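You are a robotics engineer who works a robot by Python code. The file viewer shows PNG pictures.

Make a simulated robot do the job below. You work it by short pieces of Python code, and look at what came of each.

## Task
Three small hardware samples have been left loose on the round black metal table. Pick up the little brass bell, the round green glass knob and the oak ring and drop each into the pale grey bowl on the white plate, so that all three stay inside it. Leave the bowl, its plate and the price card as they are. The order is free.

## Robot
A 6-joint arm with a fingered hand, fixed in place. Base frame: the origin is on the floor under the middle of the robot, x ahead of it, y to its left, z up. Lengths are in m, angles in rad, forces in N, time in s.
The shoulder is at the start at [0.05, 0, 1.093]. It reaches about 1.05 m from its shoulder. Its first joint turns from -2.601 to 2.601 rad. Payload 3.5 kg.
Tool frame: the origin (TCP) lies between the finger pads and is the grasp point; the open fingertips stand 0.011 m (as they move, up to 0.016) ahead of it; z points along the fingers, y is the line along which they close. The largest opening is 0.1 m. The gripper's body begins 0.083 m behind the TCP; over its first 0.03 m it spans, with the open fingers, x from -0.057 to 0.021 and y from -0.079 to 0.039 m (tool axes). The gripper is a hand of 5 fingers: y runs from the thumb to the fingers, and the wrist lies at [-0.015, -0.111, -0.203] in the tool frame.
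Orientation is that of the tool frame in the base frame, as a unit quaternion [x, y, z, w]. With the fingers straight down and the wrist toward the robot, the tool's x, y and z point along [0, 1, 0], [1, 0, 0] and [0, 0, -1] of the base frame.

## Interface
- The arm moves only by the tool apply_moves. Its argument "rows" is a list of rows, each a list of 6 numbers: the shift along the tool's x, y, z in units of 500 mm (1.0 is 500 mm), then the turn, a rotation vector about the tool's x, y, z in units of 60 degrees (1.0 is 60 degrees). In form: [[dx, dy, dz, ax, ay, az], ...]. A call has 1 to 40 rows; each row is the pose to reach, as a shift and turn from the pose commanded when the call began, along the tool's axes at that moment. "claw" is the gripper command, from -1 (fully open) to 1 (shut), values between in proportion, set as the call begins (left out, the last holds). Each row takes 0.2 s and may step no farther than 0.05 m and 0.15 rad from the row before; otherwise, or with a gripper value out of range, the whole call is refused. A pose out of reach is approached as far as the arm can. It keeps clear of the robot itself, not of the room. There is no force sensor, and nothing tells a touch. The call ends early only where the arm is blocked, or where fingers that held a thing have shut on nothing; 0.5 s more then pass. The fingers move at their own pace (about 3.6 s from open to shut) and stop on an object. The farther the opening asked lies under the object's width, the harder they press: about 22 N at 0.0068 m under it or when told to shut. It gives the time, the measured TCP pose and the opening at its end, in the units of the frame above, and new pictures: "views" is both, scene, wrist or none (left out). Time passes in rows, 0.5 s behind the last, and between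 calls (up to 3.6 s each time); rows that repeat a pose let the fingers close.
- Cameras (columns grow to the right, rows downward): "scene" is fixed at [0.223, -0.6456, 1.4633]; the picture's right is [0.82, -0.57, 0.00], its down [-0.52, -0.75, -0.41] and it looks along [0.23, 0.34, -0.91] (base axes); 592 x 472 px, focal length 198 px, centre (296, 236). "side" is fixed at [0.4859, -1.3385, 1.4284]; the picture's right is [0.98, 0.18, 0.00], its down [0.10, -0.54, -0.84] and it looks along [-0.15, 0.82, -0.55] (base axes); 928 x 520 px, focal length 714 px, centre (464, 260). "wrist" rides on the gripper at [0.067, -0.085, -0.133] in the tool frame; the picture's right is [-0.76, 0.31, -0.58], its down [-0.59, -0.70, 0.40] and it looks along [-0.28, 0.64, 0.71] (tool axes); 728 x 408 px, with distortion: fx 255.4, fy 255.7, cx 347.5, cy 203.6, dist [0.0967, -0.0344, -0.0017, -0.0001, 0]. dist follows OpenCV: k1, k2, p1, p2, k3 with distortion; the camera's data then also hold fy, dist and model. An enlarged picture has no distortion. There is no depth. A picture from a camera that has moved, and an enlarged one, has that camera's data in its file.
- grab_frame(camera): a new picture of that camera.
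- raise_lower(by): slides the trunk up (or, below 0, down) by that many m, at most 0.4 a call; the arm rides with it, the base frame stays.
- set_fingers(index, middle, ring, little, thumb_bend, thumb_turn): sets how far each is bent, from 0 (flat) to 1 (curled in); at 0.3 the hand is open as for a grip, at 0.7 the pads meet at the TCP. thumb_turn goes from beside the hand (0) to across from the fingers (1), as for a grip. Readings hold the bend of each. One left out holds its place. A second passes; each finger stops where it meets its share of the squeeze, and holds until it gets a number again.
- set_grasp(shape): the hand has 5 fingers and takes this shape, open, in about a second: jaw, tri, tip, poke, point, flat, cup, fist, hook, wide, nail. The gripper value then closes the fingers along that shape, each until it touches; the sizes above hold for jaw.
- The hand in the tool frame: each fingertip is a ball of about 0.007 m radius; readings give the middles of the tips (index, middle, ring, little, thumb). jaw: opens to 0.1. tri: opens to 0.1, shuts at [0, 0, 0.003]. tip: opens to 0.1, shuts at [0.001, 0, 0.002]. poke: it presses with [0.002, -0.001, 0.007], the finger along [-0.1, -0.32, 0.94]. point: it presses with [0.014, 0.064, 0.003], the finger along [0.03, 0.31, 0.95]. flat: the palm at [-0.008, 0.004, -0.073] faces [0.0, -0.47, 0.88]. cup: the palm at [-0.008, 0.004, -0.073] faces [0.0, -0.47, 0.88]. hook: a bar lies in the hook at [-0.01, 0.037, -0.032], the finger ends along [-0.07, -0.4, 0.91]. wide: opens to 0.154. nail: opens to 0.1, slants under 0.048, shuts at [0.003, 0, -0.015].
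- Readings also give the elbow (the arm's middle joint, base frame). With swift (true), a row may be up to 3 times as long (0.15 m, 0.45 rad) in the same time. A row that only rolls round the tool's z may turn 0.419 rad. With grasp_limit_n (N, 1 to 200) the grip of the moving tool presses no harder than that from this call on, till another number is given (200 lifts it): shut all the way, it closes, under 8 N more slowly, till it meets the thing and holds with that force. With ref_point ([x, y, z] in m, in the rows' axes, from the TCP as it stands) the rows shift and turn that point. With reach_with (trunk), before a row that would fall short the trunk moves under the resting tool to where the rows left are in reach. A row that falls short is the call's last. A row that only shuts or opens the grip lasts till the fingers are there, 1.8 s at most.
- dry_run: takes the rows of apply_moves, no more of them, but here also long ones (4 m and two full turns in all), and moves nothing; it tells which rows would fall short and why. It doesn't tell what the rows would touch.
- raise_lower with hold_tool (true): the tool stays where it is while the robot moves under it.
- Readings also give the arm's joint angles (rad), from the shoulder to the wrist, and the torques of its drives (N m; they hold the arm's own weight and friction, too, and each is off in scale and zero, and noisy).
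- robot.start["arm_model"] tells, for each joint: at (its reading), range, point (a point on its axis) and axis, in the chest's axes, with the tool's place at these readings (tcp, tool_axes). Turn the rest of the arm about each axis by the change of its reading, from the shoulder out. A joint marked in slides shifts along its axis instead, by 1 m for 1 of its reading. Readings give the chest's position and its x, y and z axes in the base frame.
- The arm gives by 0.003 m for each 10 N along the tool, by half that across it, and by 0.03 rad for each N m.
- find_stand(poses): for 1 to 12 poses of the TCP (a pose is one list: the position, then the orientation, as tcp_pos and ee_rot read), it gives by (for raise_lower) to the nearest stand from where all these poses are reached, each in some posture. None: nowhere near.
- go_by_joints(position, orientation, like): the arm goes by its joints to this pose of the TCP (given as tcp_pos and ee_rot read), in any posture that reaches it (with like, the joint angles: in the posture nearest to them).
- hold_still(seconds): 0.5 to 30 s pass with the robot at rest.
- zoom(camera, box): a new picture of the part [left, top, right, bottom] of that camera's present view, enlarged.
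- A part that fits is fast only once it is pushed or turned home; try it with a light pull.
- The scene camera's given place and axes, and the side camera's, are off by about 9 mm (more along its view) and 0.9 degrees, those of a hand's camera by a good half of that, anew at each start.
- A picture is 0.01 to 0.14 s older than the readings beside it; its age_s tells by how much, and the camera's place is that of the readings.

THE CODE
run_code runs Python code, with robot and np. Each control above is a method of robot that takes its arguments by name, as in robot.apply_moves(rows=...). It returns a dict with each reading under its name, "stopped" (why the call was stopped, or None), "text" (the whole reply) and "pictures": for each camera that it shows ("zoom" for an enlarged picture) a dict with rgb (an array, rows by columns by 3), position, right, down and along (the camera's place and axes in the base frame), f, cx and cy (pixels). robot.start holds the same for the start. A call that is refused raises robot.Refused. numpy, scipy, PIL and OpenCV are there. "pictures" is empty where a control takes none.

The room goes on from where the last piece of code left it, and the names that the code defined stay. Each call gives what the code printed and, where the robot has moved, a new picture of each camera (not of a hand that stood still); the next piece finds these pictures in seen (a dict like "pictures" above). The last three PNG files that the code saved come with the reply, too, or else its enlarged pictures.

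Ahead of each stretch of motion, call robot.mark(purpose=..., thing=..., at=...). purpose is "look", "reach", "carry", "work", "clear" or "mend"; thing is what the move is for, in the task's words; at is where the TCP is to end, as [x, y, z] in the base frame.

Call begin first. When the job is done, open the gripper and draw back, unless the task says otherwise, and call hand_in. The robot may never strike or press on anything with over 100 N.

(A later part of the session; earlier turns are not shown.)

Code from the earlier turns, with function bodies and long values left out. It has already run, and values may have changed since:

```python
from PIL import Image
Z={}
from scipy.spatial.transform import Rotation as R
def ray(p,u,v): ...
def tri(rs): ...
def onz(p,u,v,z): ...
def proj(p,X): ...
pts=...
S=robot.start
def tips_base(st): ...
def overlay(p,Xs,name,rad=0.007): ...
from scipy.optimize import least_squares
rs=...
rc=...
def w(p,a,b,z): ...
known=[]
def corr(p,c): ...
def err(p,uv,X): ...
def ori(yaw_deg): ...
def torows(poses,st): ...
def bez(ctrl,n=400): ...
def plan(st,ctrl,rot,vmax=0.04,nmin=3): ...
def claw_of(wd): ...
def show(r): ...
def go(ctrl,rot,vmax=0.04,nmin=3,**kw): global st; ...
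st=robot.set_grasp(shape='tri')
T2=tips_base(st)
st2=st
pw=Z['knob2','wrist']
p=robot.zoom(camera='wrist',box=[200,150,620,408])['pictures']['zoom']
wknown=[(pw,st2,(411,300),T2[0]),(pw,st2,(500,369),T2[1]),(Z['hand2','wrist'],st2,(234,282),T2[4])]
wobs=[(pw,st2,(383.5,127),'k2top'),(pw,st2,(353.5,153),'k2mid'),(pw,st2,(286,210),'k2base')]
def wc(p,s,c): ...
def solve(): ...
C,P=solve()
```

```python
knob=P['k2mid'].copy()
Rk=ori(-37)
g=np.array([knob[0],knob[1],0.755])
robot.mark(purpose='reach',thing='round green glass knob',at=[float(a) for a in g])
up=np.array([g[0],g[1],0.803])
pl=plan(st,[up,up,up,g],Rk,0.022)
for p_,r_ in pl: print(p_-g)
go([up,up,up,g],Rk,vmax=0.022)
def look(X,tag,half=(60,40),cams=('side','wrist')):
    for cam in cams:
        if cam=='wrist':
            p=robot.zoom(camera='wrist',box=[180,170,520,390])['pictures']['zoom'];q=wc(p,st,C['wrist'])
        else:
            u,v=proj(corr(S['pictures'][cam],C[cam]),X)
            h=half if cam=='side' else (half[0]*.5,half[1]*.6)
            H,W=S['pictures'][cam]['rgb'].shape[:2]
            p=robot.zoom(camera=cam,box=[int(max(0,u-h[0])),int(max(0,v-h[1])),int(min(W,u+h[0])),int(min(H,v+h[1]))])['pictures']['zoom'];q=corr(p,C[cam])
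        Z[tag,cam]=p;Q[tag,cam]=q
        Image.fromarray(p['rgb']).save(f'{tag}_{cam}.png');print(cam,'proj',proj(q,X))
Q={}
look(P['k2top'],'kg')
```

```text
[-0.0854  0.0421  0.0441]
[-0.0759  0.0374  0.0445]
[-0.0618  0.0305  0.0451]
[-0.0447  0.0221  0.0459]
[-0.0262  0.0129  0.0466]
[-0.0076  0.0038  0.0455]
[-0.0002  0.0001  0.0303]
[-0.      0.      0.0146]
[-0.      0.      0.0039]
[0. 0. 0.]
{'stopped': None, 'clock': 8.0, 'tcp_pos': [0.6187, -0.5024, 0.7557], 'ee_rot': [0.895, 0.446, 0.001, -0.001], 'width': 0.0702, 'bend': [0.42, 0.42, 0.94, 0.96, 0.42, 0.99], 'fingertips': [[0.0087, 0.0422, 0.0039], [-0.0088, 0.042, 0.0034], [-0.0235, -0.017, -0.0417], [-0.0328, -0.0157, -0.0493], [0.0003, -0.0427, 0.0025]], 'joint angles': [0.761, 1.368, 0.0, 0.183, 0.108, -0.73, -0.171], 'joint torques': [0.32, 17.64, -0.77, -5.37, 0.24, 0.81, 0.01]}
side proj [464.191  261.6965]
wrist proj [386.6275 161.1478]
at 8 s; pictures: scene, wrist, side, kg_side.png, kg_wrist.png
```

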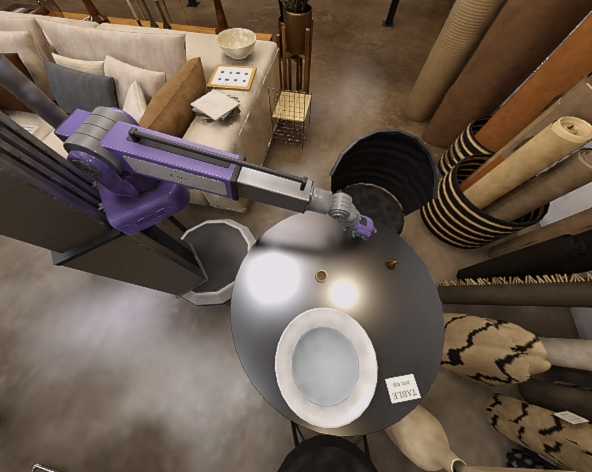

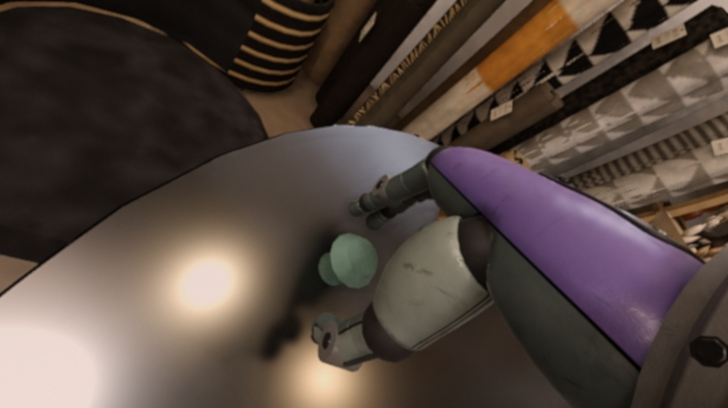

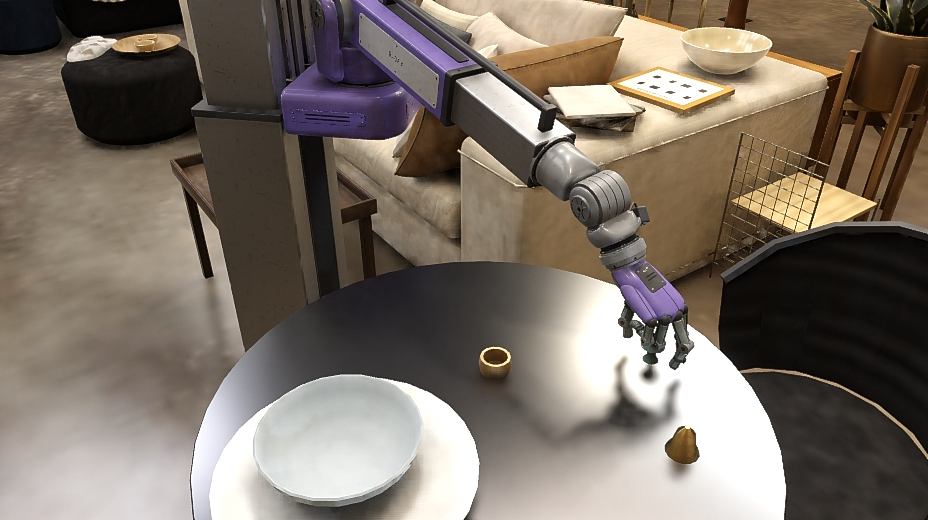

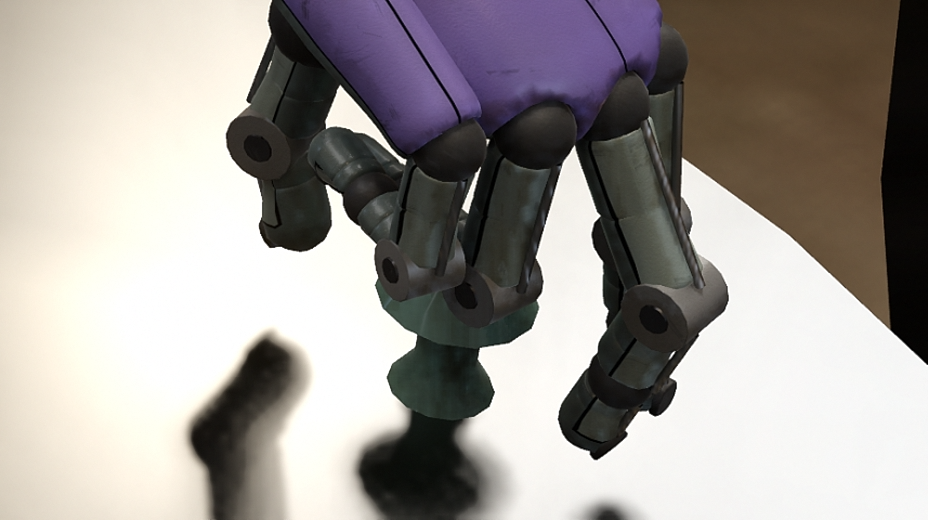

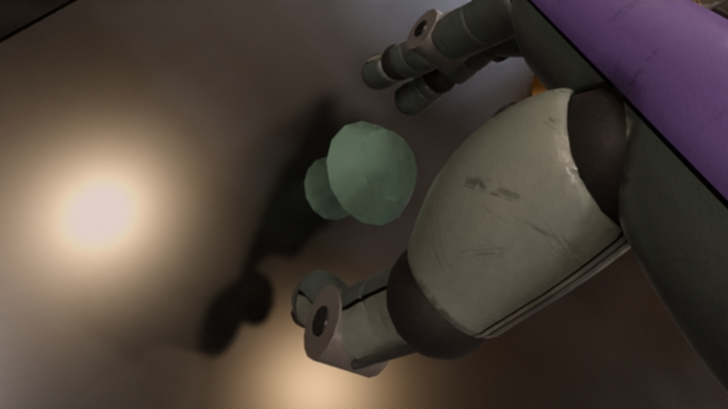

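```python
st=robot.apply_moves(rows=[[0]*6],claw=1,grasp_limit_n=10);show(st)
look(P['k2top'],'kc')
```

```text
{'stopped': None, 'clock': 10.8, 'tcp_pos': [0.6187, -0.5025, 0.756], 'ee_rot': [0.895, 0.446, 0.001, -0.001], 'width': 0.0245, 'bend': [0.62, 0.63, 0.97, 1.0, 0.58, 1.0], 'fingertips': [[0.0083, 0.0171, 0.004], [-0.009, 0.0158, 0.0047], [-0.0227, -0.0182, -0.0467], [-0.0321, -0.0172, -0.0561], [-0.001, -0.0224, 0.0036]], 'joint angles': [0.761, 1.368, 0.0, 0.183, 0.108, -0.73, -0.171], 'joint torques': [-0.26, 17.65, -0.84, -6.39, 0.12, 0.81, 0.03]}
side proj [464.191  261.6965]
wrist proj [386.0171 161.4272]
at 11 s; pictures: scene, wrist, side, kc_side.png, kc_wrist.png
```

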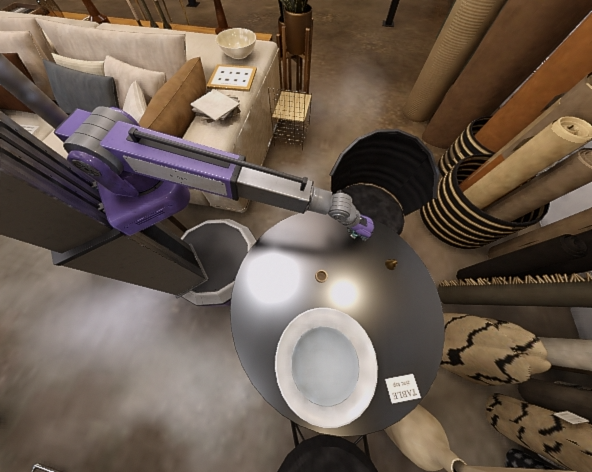

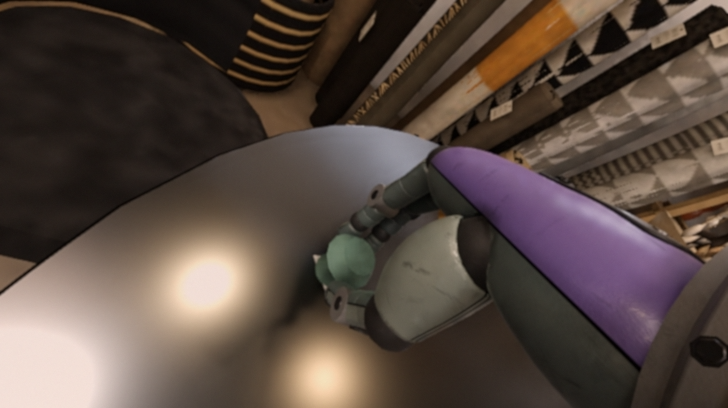

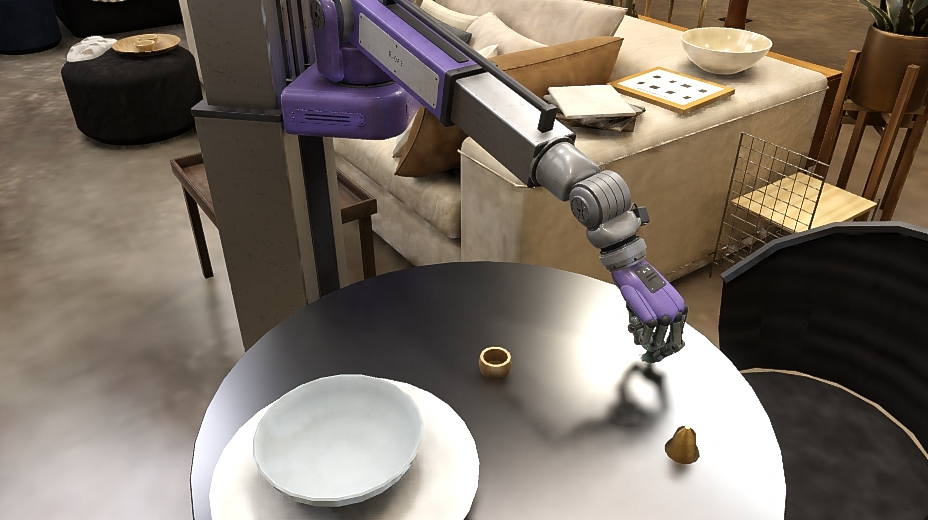

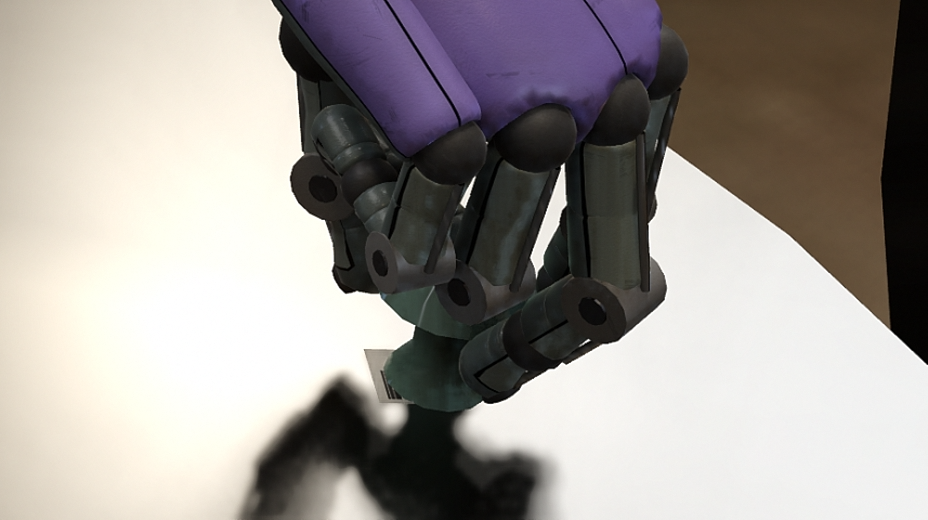

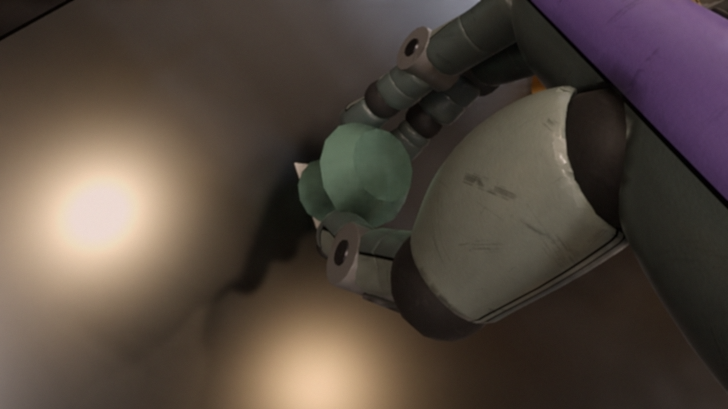

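```python
print(tri([ray(Q['kc','side'],364,349),ray(Q['kc','wrist'],294,163)]))
print(tri([ray(Q['kc','side'],364,349),ray(Q['kc','wrist'],316,228)]))
print(tri([ray(Q['kc','side'],379,403),ray(Q['kc','wrist'],316,228)]))
print([onz(Q['kc','side'],*uv,.7316) for uv in [(364,349),(379,403)]],[onz(Q['kc','wrist'],*uv,.7316) for uv in [(294,163),(316,228)]])
for cam,box in [('side',[620,335,680,380]),('wrist',[290,225,400,305]),('scene',[340,220,375,250])]:
    p=robot.zoom(camera=cam,box=box)['pictures']['zoom'];Image.fromarray(p['rgb']).save(f'lab_{cam}.png')
```

```text
(array([ 0.6157, -0.4888,  0.7307]), [np.float64(0.01305230767359015), np.float64(0.013052307673590136)])
(array([ 0.6034, -0.4937,  0.732 ]), [np.float64(0.0011856872092843897), np.float64(0.001185687209284603)])
(array([ 0.606 , -0.5001,  0.7219]), [np.float64(0.0007433402262515296), np.float64(0.0007433402262515122)])
[array([ 0.6023, -0.4933,  0.7316]), array([ 0.6051, -0.5117,  0.7316])] [array([ 0.6288, -0.4894,  0.7316]), array([ 0.6046, -0.494 ,  0.7316])]
at 11 s; pictures: lab_side.png, lab_wrist.png, lab_scene.png
```

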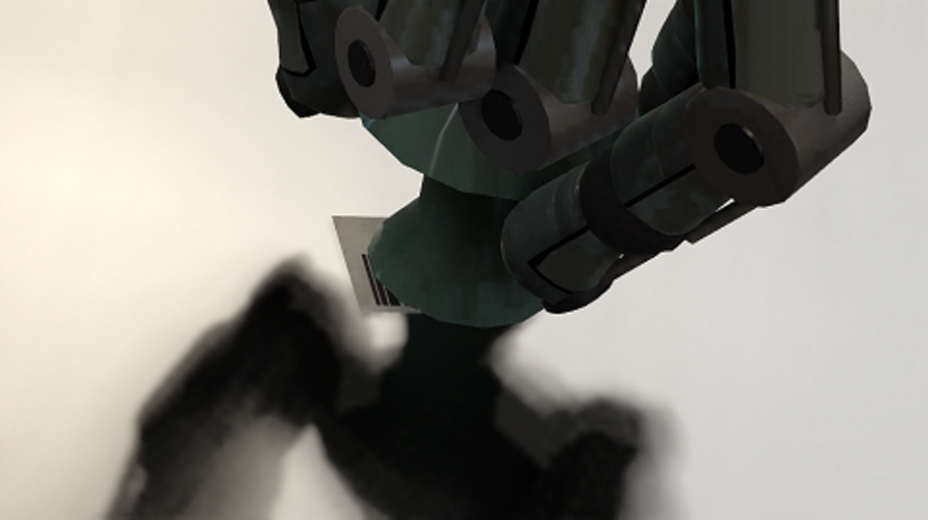

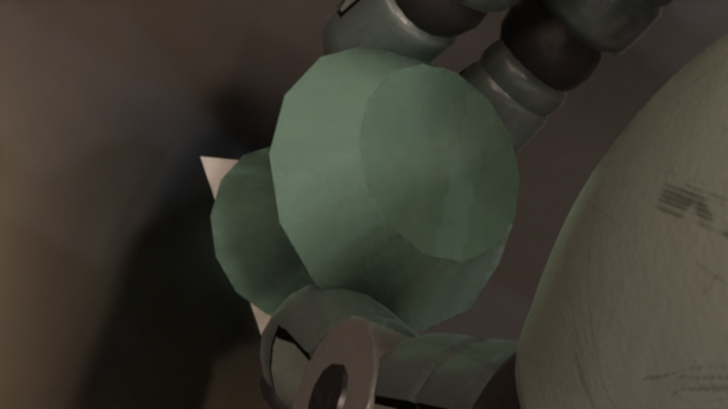

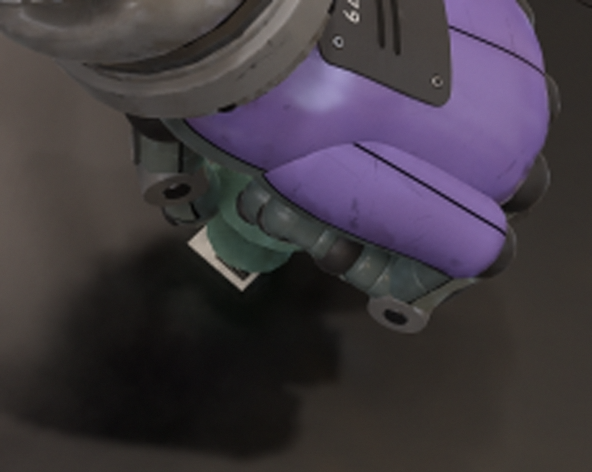

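```python
bowl=P['bowl']
def rimclear(pl):
    return min([p[2] for p,_ in pl if 0.06<np.hypot(*(p[:2]-bowl[:2]))<0.17] or [9])
tg=np.array([0.220,-0.787,0.790]);Rb=ori(-62)
p0=np.array(st['tcp_pos'])
ctrl=[p0+[0,0,.15],tg+[0,0,.16],tg]
cl=rimclear(plan(st,ctrl,Rb,0.005));print(cl);assert cl>0.835
robot.mark(purpose='carry',thing='round green glass knob',at=[float(a) for a in tg])
go(ctrl,Rb,vmax=0.04)
look(tg,'kb',half=(120,75))
```

```text
0.8748254705966302
{'stopped': None, 'clock': 16.1, 'tcp_pos': [0.2214, -0.7892, 0.791], 'ee_rot': [0.97, 0.244, 0.001, 0.002], 'width': 0.0223, 'bend': [0.62, 0.63, 1.0, 1.0, 0.58, 1.0], 'fingertips': [[0.0083, 0.017, 0.0042], [-0.0082, 0.0154, 0.0038], [-0.023, -0.0187, -0.0546], [-0.0324, -0.0174, -0.0625], [0.0001, -0.0238, 0.0027]], 'joint angles': [1.421, 1.431, 0.0, 0.232, 0.283, -0.831, -0.469], 'joint torques': [0.11, 19.61, -0.54, -3.92, 0.34, 0.63, 0.02]}
side proj [465.3347 260.5426]
wrist proj [365.0441 174.881 ]
at 16 s; pictures: scene, wrist, side, kb_side.png, kb_wrist.png
```

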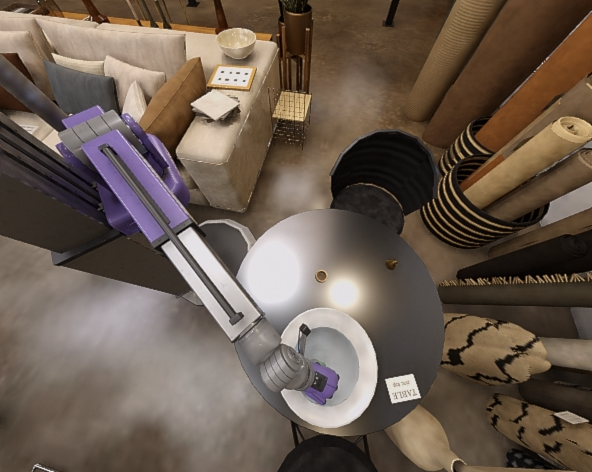

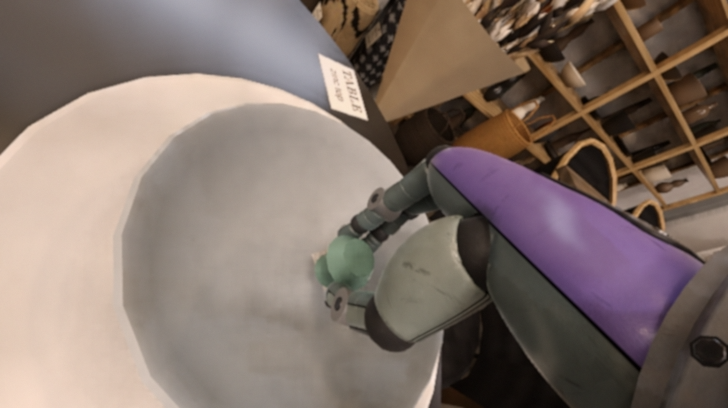

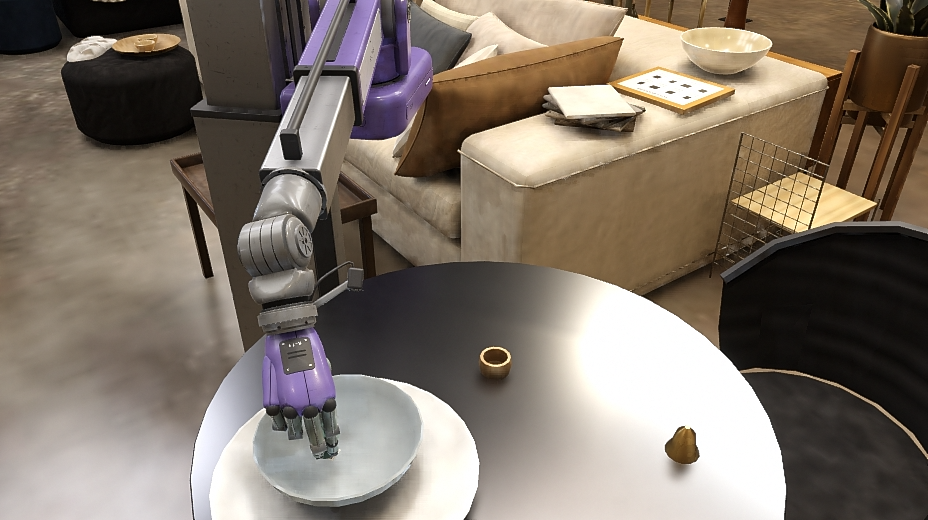

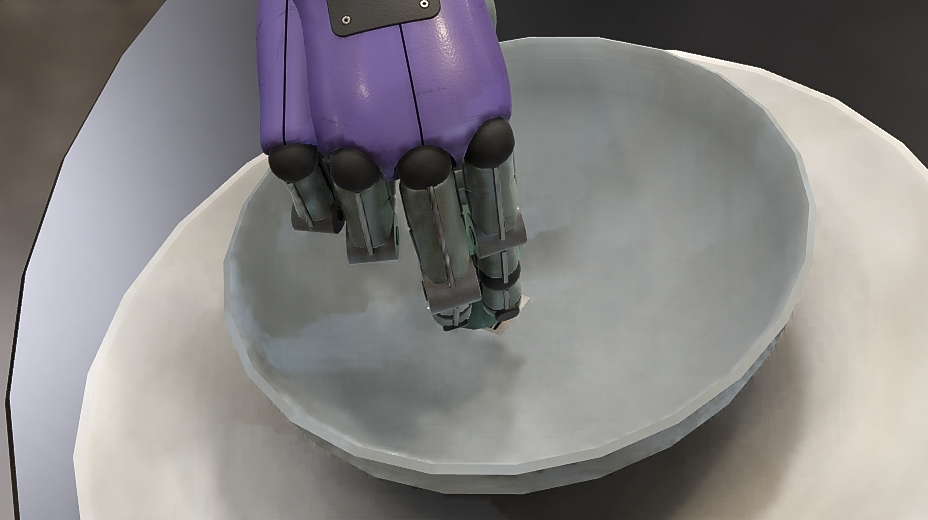

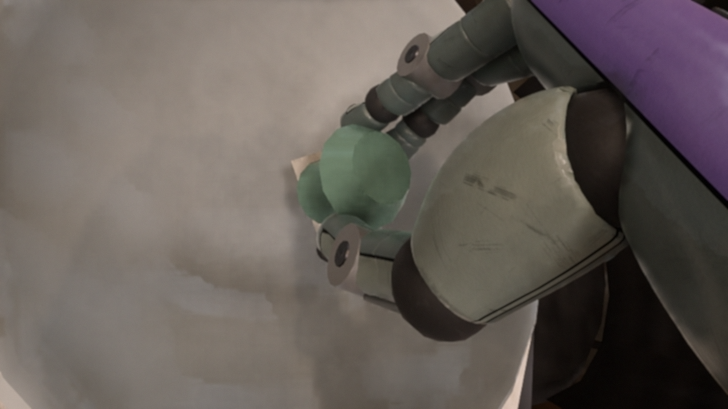

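```python
robot.mark(purpose='clear',thing='round green glass knob',at=[float(a) for a in st['tcp_pos']])
st=robot.apply_moves(rows=[[0]*6],claw=claw_of(0.072));show(st)
look(tg,'kr',half=(120,75))
look(P['ringtop'],'r0',cams=('side',))
```

```text
{'stopped': None, 'clock': 18.1, 'tcp_pos': [0.2215, -0.7891, 0.7913], 'ee_rot': [0.97, 0.244, 0.001, 0.002], 'width': 0.0709, 'bend': [0.42, 0.41, 0.94, 0.96, 0.4, 0.99], 'fingertips': [[0.0094, 0.0424, 0.0036], [-0.0077, 0.0431, 0.0035], [-0.0245, -0.017, -0.0409], [-0.0321, -0.0152, -0.049], [-0.0005, -0.0436, 0.0028]], 'joint angles': [1.421, 1.431, 0.0, 0.232, 0.281, -0.831, -0.469], 'joint torques': [-0.12, 19.13, -0.76, -3.75, 0.33, 0.66, -0.02]}
side proj [465.3347 260.5426]
wrist proj [364.8881 174.9105]
side proj [467.1942 264.3401]
at 18 s; pictures: scene, wrist, side, kr_side.png, kr_wrist.png, r0_side.png
```

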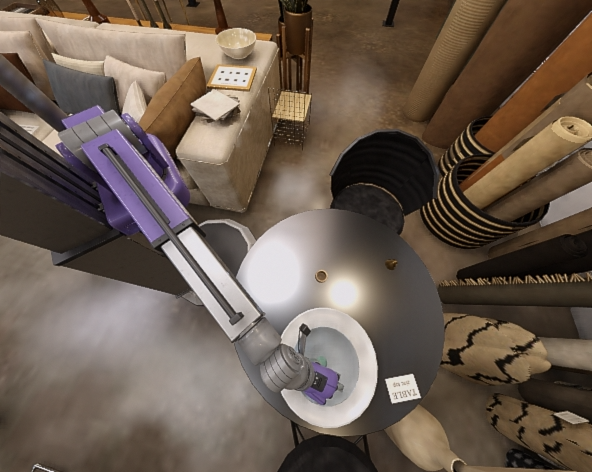

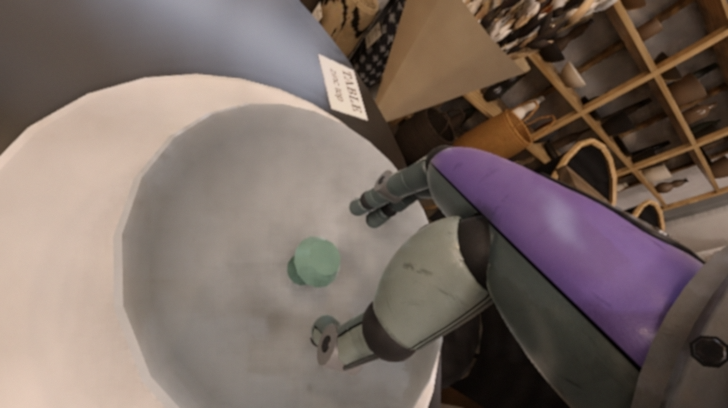

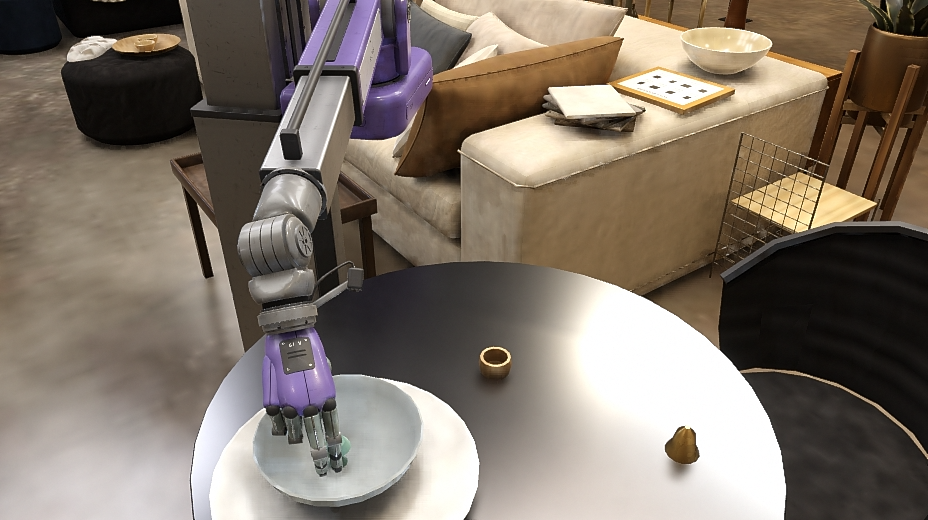

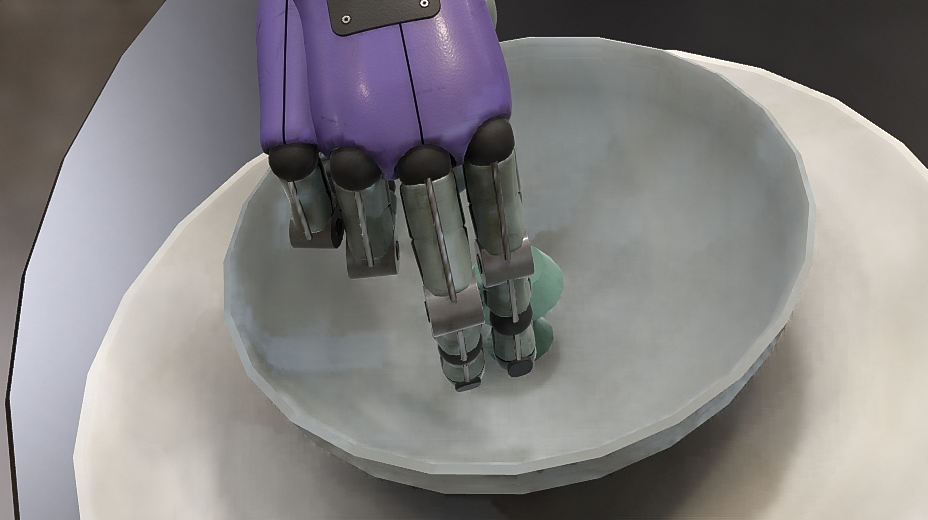

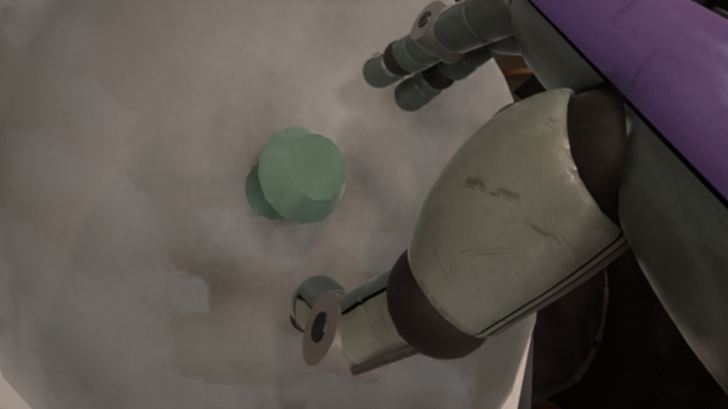

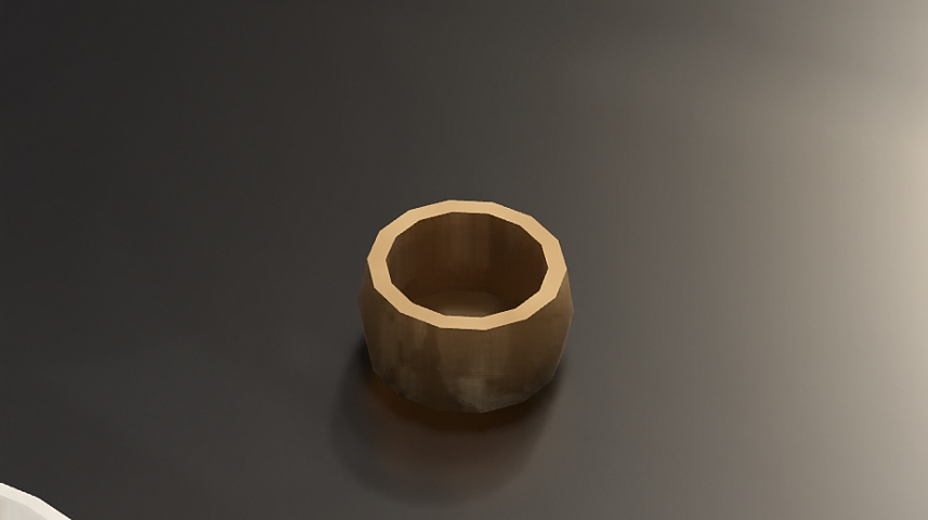

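```python
print('knob in bowl',tri([ray(Q['kr','wrist'],302,175),ray(Q['kr','side'],513,282)]))
ring=P['ringtop'].copy();Rr=ori(-50)
g=np.array([ring[0],ring[1],0.748]);pre=g+[0,0,0.036]
p0=np.array(st['tcp_pos'])
ctrl=[p0+[0,0,.11],pre+[0,0,.09],pre]
cl=rimclear(plan(st,ctrl,Rr,0.005));print(cl);assert cl>0.835
robot.mark(purpose='reach',thing='oak ring',at=[float(a) for a in g])
go(ctrl,Rr,vmax=0.04,claw=claw_of(0.078))
look(P['ringtop'],'r1')
```

```text
knob in bowl (array([ 0.2313, -0.7771,  0.7711]), [np.float64(0.00045283859314178694), np.float64(0.00045283859314179274)])
0.8569126368219869
{'stopped': None, 'clock': 22.1, 'tcp_pos': [0.3976, -0.5631, 0.7839], 'ee_rot': [0.94, 0.341, -0.002, 0.001], 'width': 0.0777, 'bend': [0.39, 0.39, 0.94, 0.96, 0.39, 0.99], 'fingertips': [[0.0095, 0.0463, 0.0029], [-0.0089, 0.0457, 0.0048], [-0.0245, -0.017, -0.0409], [-0.0321, -0.0152, -0.049], [0.0004, -0.0472, 0.0034]], 'joint angles': [1.072, 1.382, 0.0, 0.086, 0.168, -0.752, -0.284], 'joint torques': [0.02, 14.56, -1.32, -6.14, 0.38, 0.59, -0.09]}
side proj [467.1942 264.3401]
wrist proj [326.3958 190.9404]
at 22 s; pictures: scene, wrist, side, r1_side.png, r1_wrist.png
```

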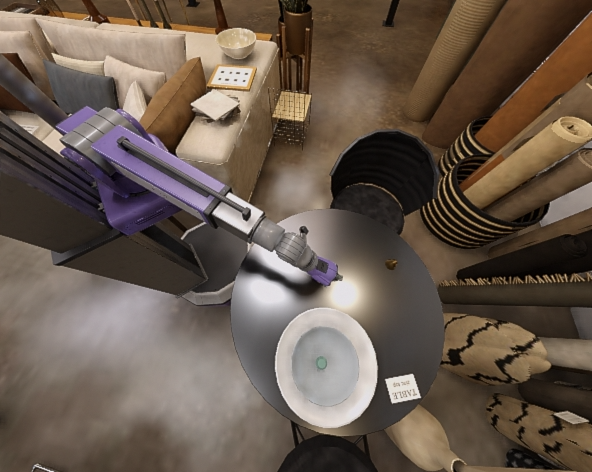

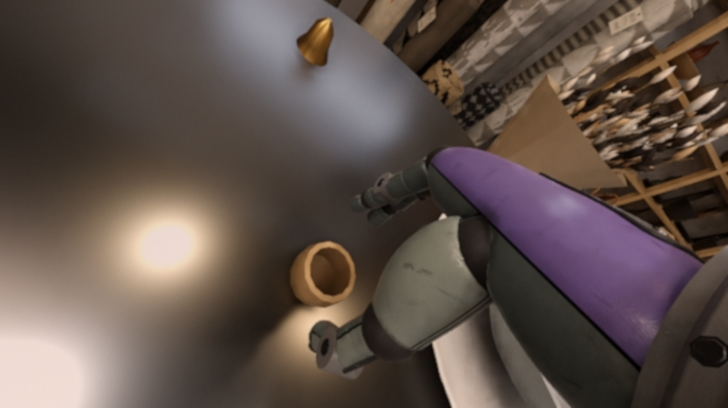

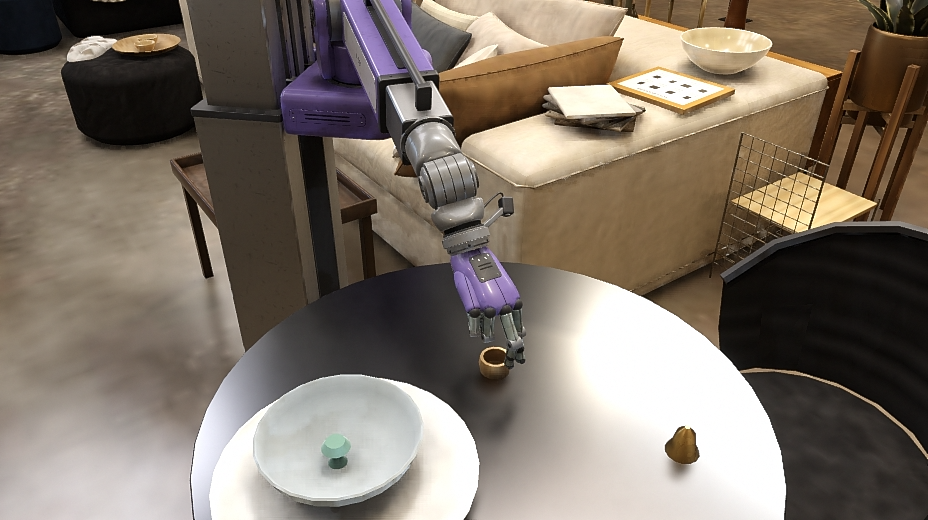

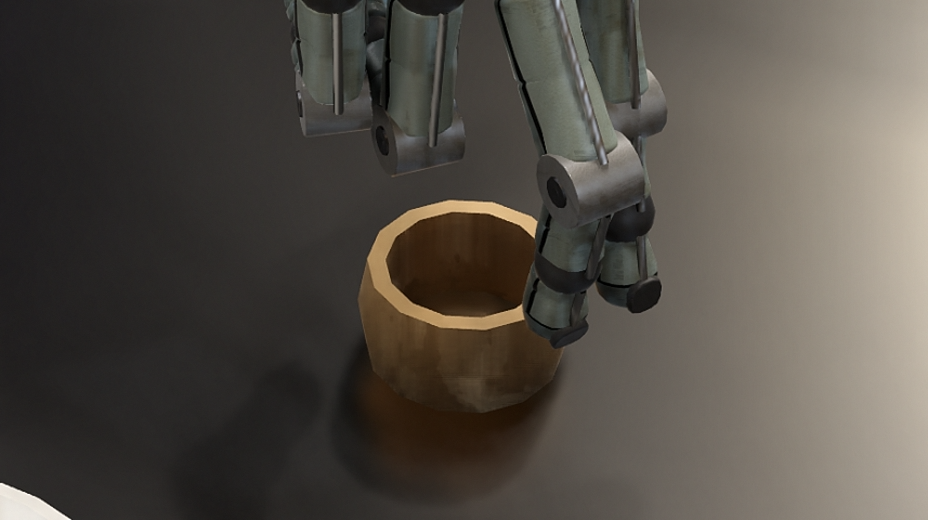

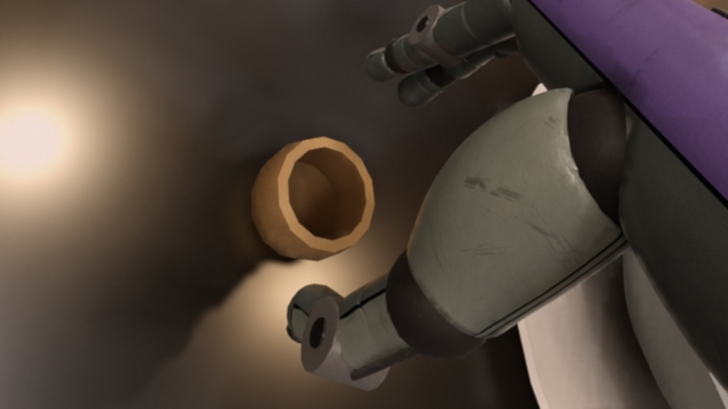

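```python
p=robot.zoom(camera='wrist',box=[270,8,370,78])['pictures']['zoom'];Z['bell','wrist']=p;st_bellpic=st
Image.fromarray(p['rgb']).save('bell_wrist.png');print('bell pred',proj(wc(p,st,C['wrist']),P['belltop']))
X,e=tri([ray(Q['r1','wrist'],326,193.5),ray(corr(Z['ring','side'],C['side']),468.5,213.5),ray(corr(Z['ring','scene'],C['scene']),307,232)]);print(X,e)
wobs.append((Z['r1','wrist'],st,(326,193.5),'ringtop'))
g=np.array([X[0],X[1],0.7465])
go([g],Rr,vmax=0.014)
st=robot.apply_moves(rows=[[0]*6],claw=1,grasp_limit_n=10);show(st)
look(P['ringtop'],'r2')
```

```text
bell pred [439.4574  74.5124]
[ 0.3962 -0.564   0.7547] [np.float64(0.0005883768972541521), np.float64(0.00035266144258785107), np.float64(0.0003182693423203572)]
{'stopped': None, 'clock': 23.5, 'tcp_pos': [0.3954, -0.5637, 0.7455], 'ee_rot': [0.94, 0.34, 0.001, -0.003], 'width': 0.0777, 'bend': [0.39, 0.39, 0.94, 0.96, 0.39, 0.99], 'fingertips': [[0.0095, 0.0463, 0.0029], [-0.0089, 0.0457, 0.0048], [-0.0245, -0.017, -0.0409], [-0.0321, -0.0152, -0.049], [0.0004, -0.0472, 0.0034]], 'joint angles': [1.079, 1.318, 0.0, 0.094, 0.195, -0.696, -0.312], 'joint torques': [0.52, 15.12, -1.05, -7.98, 0.29, 0.79, -0.12]}
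{'stopped': None, 'clock': 26.0, 'tcp_pos': [0.3961, -0.5639, 0.745], 'ee_rot': [0.94, 0.34, 0.001, -0.003], 'width': 0.0347, 'bend': [0.57, 0.59, 0.97, 1.0, 0.55, 1.0], 'fingertips': [[0.0092, 0.0231, 0.0044], [-0.0089, 0.0211, 0.0044], [-0.0224, -0.0181, -0.0465], [-0.0309, -0.0169, -0.0549], [-0.0004, -0.0305, 0.0026]], 'joint angles': [1.079, 1.318, 0.0, 0.094, 0.195, -0.695, -0.312], 'joint torques': [0.21, 15.74, -0.94, -7.29, 0.21, 0.7, -0.07]}
side proj [467.1942 264.3401]
wrist proj [382.8006 155.4216]
at 26 s; pictures: scene, wrist, side, bell_wrist.png, r2_side.png, r2_wrist.png
```

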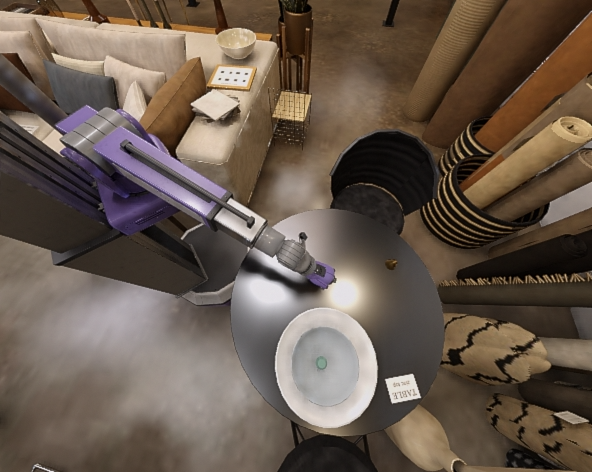

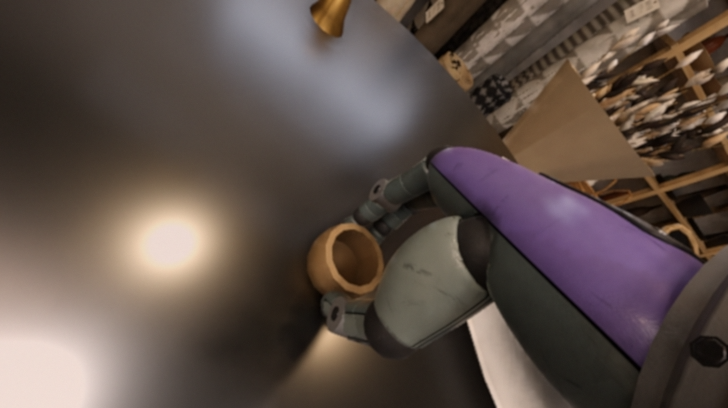

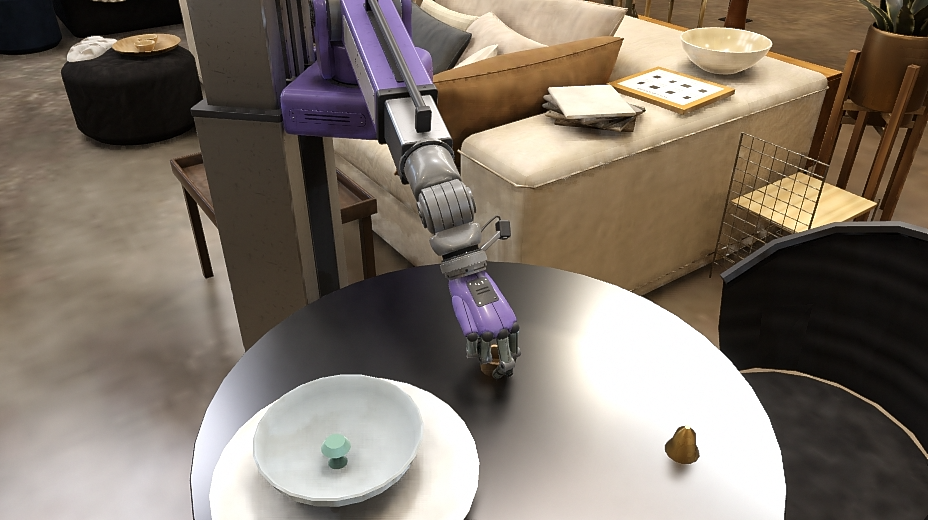

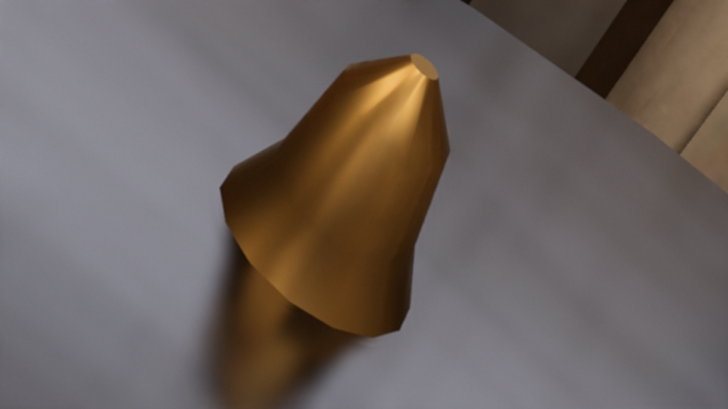

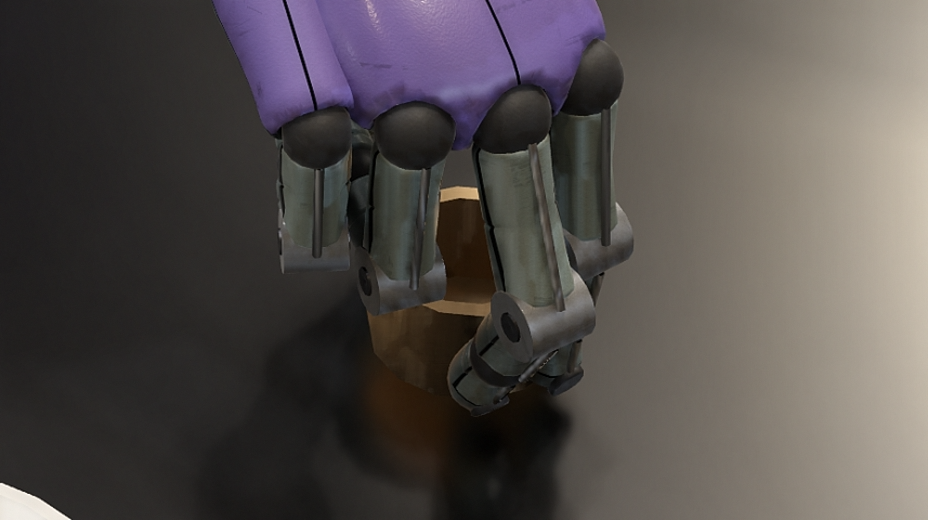

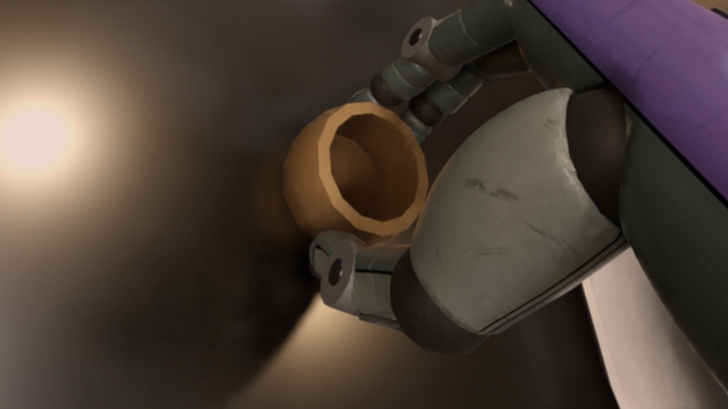

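```python
tg=np.array([0.272,-0.763,0.791]);Rb=ori(-62)
p0=np.array(st['tcp_pos'])
ctrl=[p0+[0,0,.14],tg+[0,0,.12],tg]
cl=rimclear(plan(st,ctrl,Rb,0.005));print(cl);assert cl>0.835
robot.mark(purpose='carry',thing='oak ring',at=[float(a) for a in tg])
go(ctrl,Rb,vmax=0.036)
look(np.array([.24,-.78,.79]),'rb',half=(120,75))
```

```text
0.8477636246038621
{'stopped': None, 'clock': 29.6, 'tcp_pos': [0.2714, -0.7651, 0.7924], 'ee_rot': [0.97, 0.245, -0.001, 0.0], 'width': 0.0325, 'bend': [0.57, 0.6, 1.0, 1.0, 0.55, 1.0], 'fingertips': [[0.0094, 0.0216, 0.004], [-0.0086, 0.0197, 0.0036], [-0.0223, -0.0196, -0.0546], [-0.0322, -0.0176, -0.0622], [-0.0004, -0.0305, 0.0026]], 'joint angles': [1.342, 1.431, 0.0, 0.218, 0.216, -0.812, -0.365], 'joint torques': [0.45, 19.15, -0.29, -4.4, 0.3, 0.53, 0.03]}
side proj [465.8008 263.4285]
wrist proj [432.1462 224.9353]
at 30 s; pictures: scene, wrist, side, rb_side.png, rb_wrist.png
```

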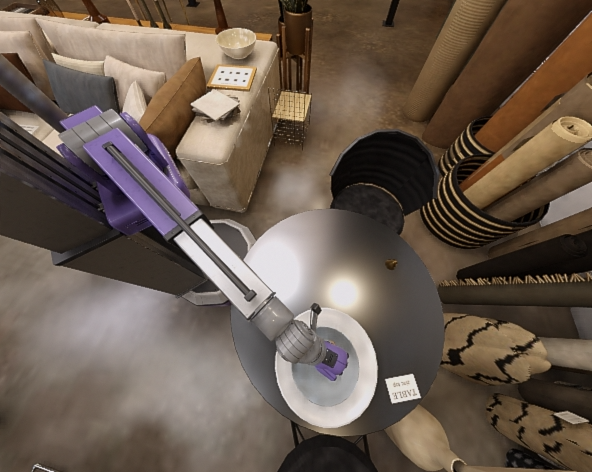

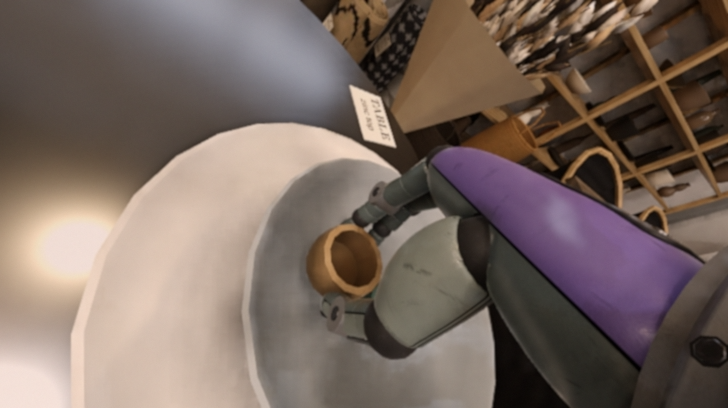

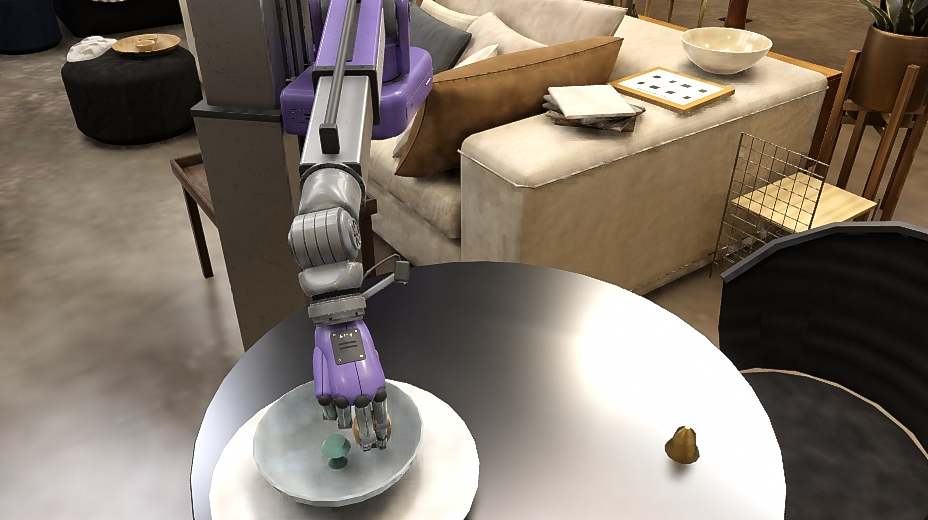

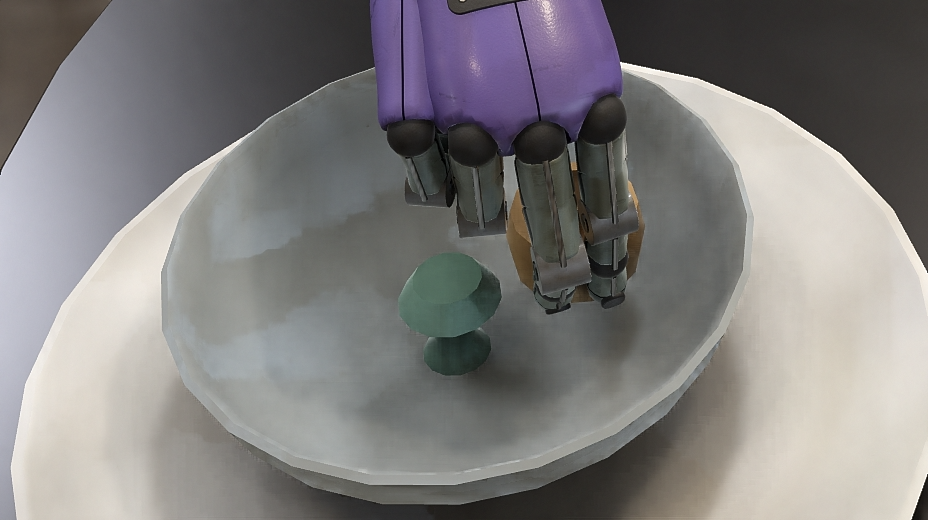

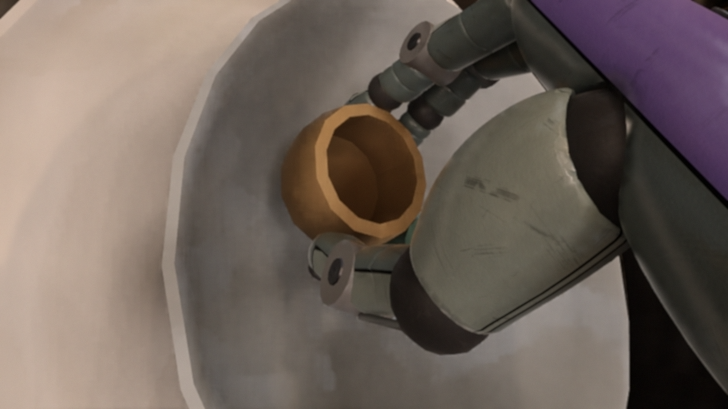

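```python
robot.mark(purpose='clear',thing='oak ring',at=[float(a) for a in st['tcp_pos']])
st=robot.apply_moves(rows=[[0]*6],claw=claw_of(0.068));show(st)
look(np.array([.24,-.78,.79]),'rr',half=(120,75))
wobs.append((Z['bell','wrist'],st_bellpic,(425,67),'belltop'))
C,P=solve()
look(P['belltop'],'b0',cams=('side',))
qs=corr(Z['bell','side'],C['side']);qc=corr(Z['bell','scene'],C['scene']);qw=wc(Z['bell','wrist'],st_bellpic,C['wrist'])
for q,ps in [(qs,[(342,222),(313,262),(314,311),(346,362),(405,402),(476,424),(538,424),(591,401),(619,358),(615,309)]),(qc,[(268,152),(238,161),(215,186),(208,222),(220,260),(247,293),(282,310),(318,313),(350,304),(370,280)]),(qw,[(232,168),(220,187),(226,222),(251,263),(290,301),(335,328),(373,337),(400,330),(410,308)])]:
    print()
    for uv in ps:
        d=onz(q,*uv,.7315)[:2]-P['belltop'][:2];print(round(np.degrees(np.arctan2(d[1],d[0]))),round(np.hypot(*d),4),end=' | ')
```

```text
{'stopped': None, 'clock': 31.4, 'tcp_pos': [0.2714, -0.7651, 0.7927], 'ee_rot': [0.97, 0.245, -0.001, 0.0], 'width': 0.0689, 'bend': [0.43, 0.43, 0.94, 0.96, 0.43, 0.99], 'fingertips': [[0.0087, 0.0415, 0.0051], [-0.0092, 0.0415, 0.0037], [-0.0231, -0.0174, -0.0415], [-0.0326, -0.016, -0.0507], [-0.0003, -0.0418, 0.004]], 'joint angles': [1.342, 1.431, 0.0, 0.218, 0.216, -0.813, -0.365], 'joint torques': [0.67, 18.45, -0.51, -3.91, 0.29, 0.61, -0.09]}
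side proj [465.8008 263.4285]
wrist proj [431.589  225.0325]
cost 11.344187906255796 side [ 0.0003 -0.0026 -0.0012  0.0032 -0.0008 -0.0034] scene [-0.0037 -0.0024  0.013  -0.0018 -0.0087  0.0125] wrist [0.0034 0.0018 0.0006 0.0004 0.0041 0.0019]
ringtop [ 0.3963 -0.5639  0.755 ] [0.0007 0.0009 0.0011]
knobtop [ 0.5288 -0.4647  0.767 ] [0.0007 0.0009 0.001 ]
knobmid [ 0.5289 -0.4649  0.7572] [0.0007 0.0009 0.0011]
knobbase [ 0.529  -0.4648  0.7312] [0.0007 0.0009 0.0011]
belltop [ 0.6508 -0.6754  0.7737] [0.0009 0.001  0.0011]
k2top [ 0.6187 -0.5027  0.7677] [0.0007 0.0008 0.0009]
k2mid [ 0.6188 -0.5028  0.7577] [0.0007 0.0008 0.0009]
k2base [ 0.6187 -0.5028  0.7319] [0.0007 0.0008 0.0009]
bowl [ 0.2395 -0.78    0.7995  0.0989]
side proj [468.8602 261.6534]

138 0.022 | 164 0.022 | -170 0.0219 | -144 0.0217 | -117 0.0213 | -90 0.0213 | -66 0.0216 | -40 0.0218 | -13 0.0221 | 11 0.0222 | 
60 0.022 | 84 0.0219 | 111 0.0215 | 139 0.0214 | 167 0.0214 | -165 0.022 | -141 0.0219 | -116 0.022 | -93 0.0227 | -69 0.0225 | 
39 0.0222 | 61 0.0221 | 87 0.0219 | 113 0.0218 | 139 0.0216 | 166 0.0214 | -168 0.0212 | -141 0.0216 | -116 0.0219 |
at 31 s; pictures: scene, wrist, side, rr_side.png, rr_wrist.png, b0_side.png
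```

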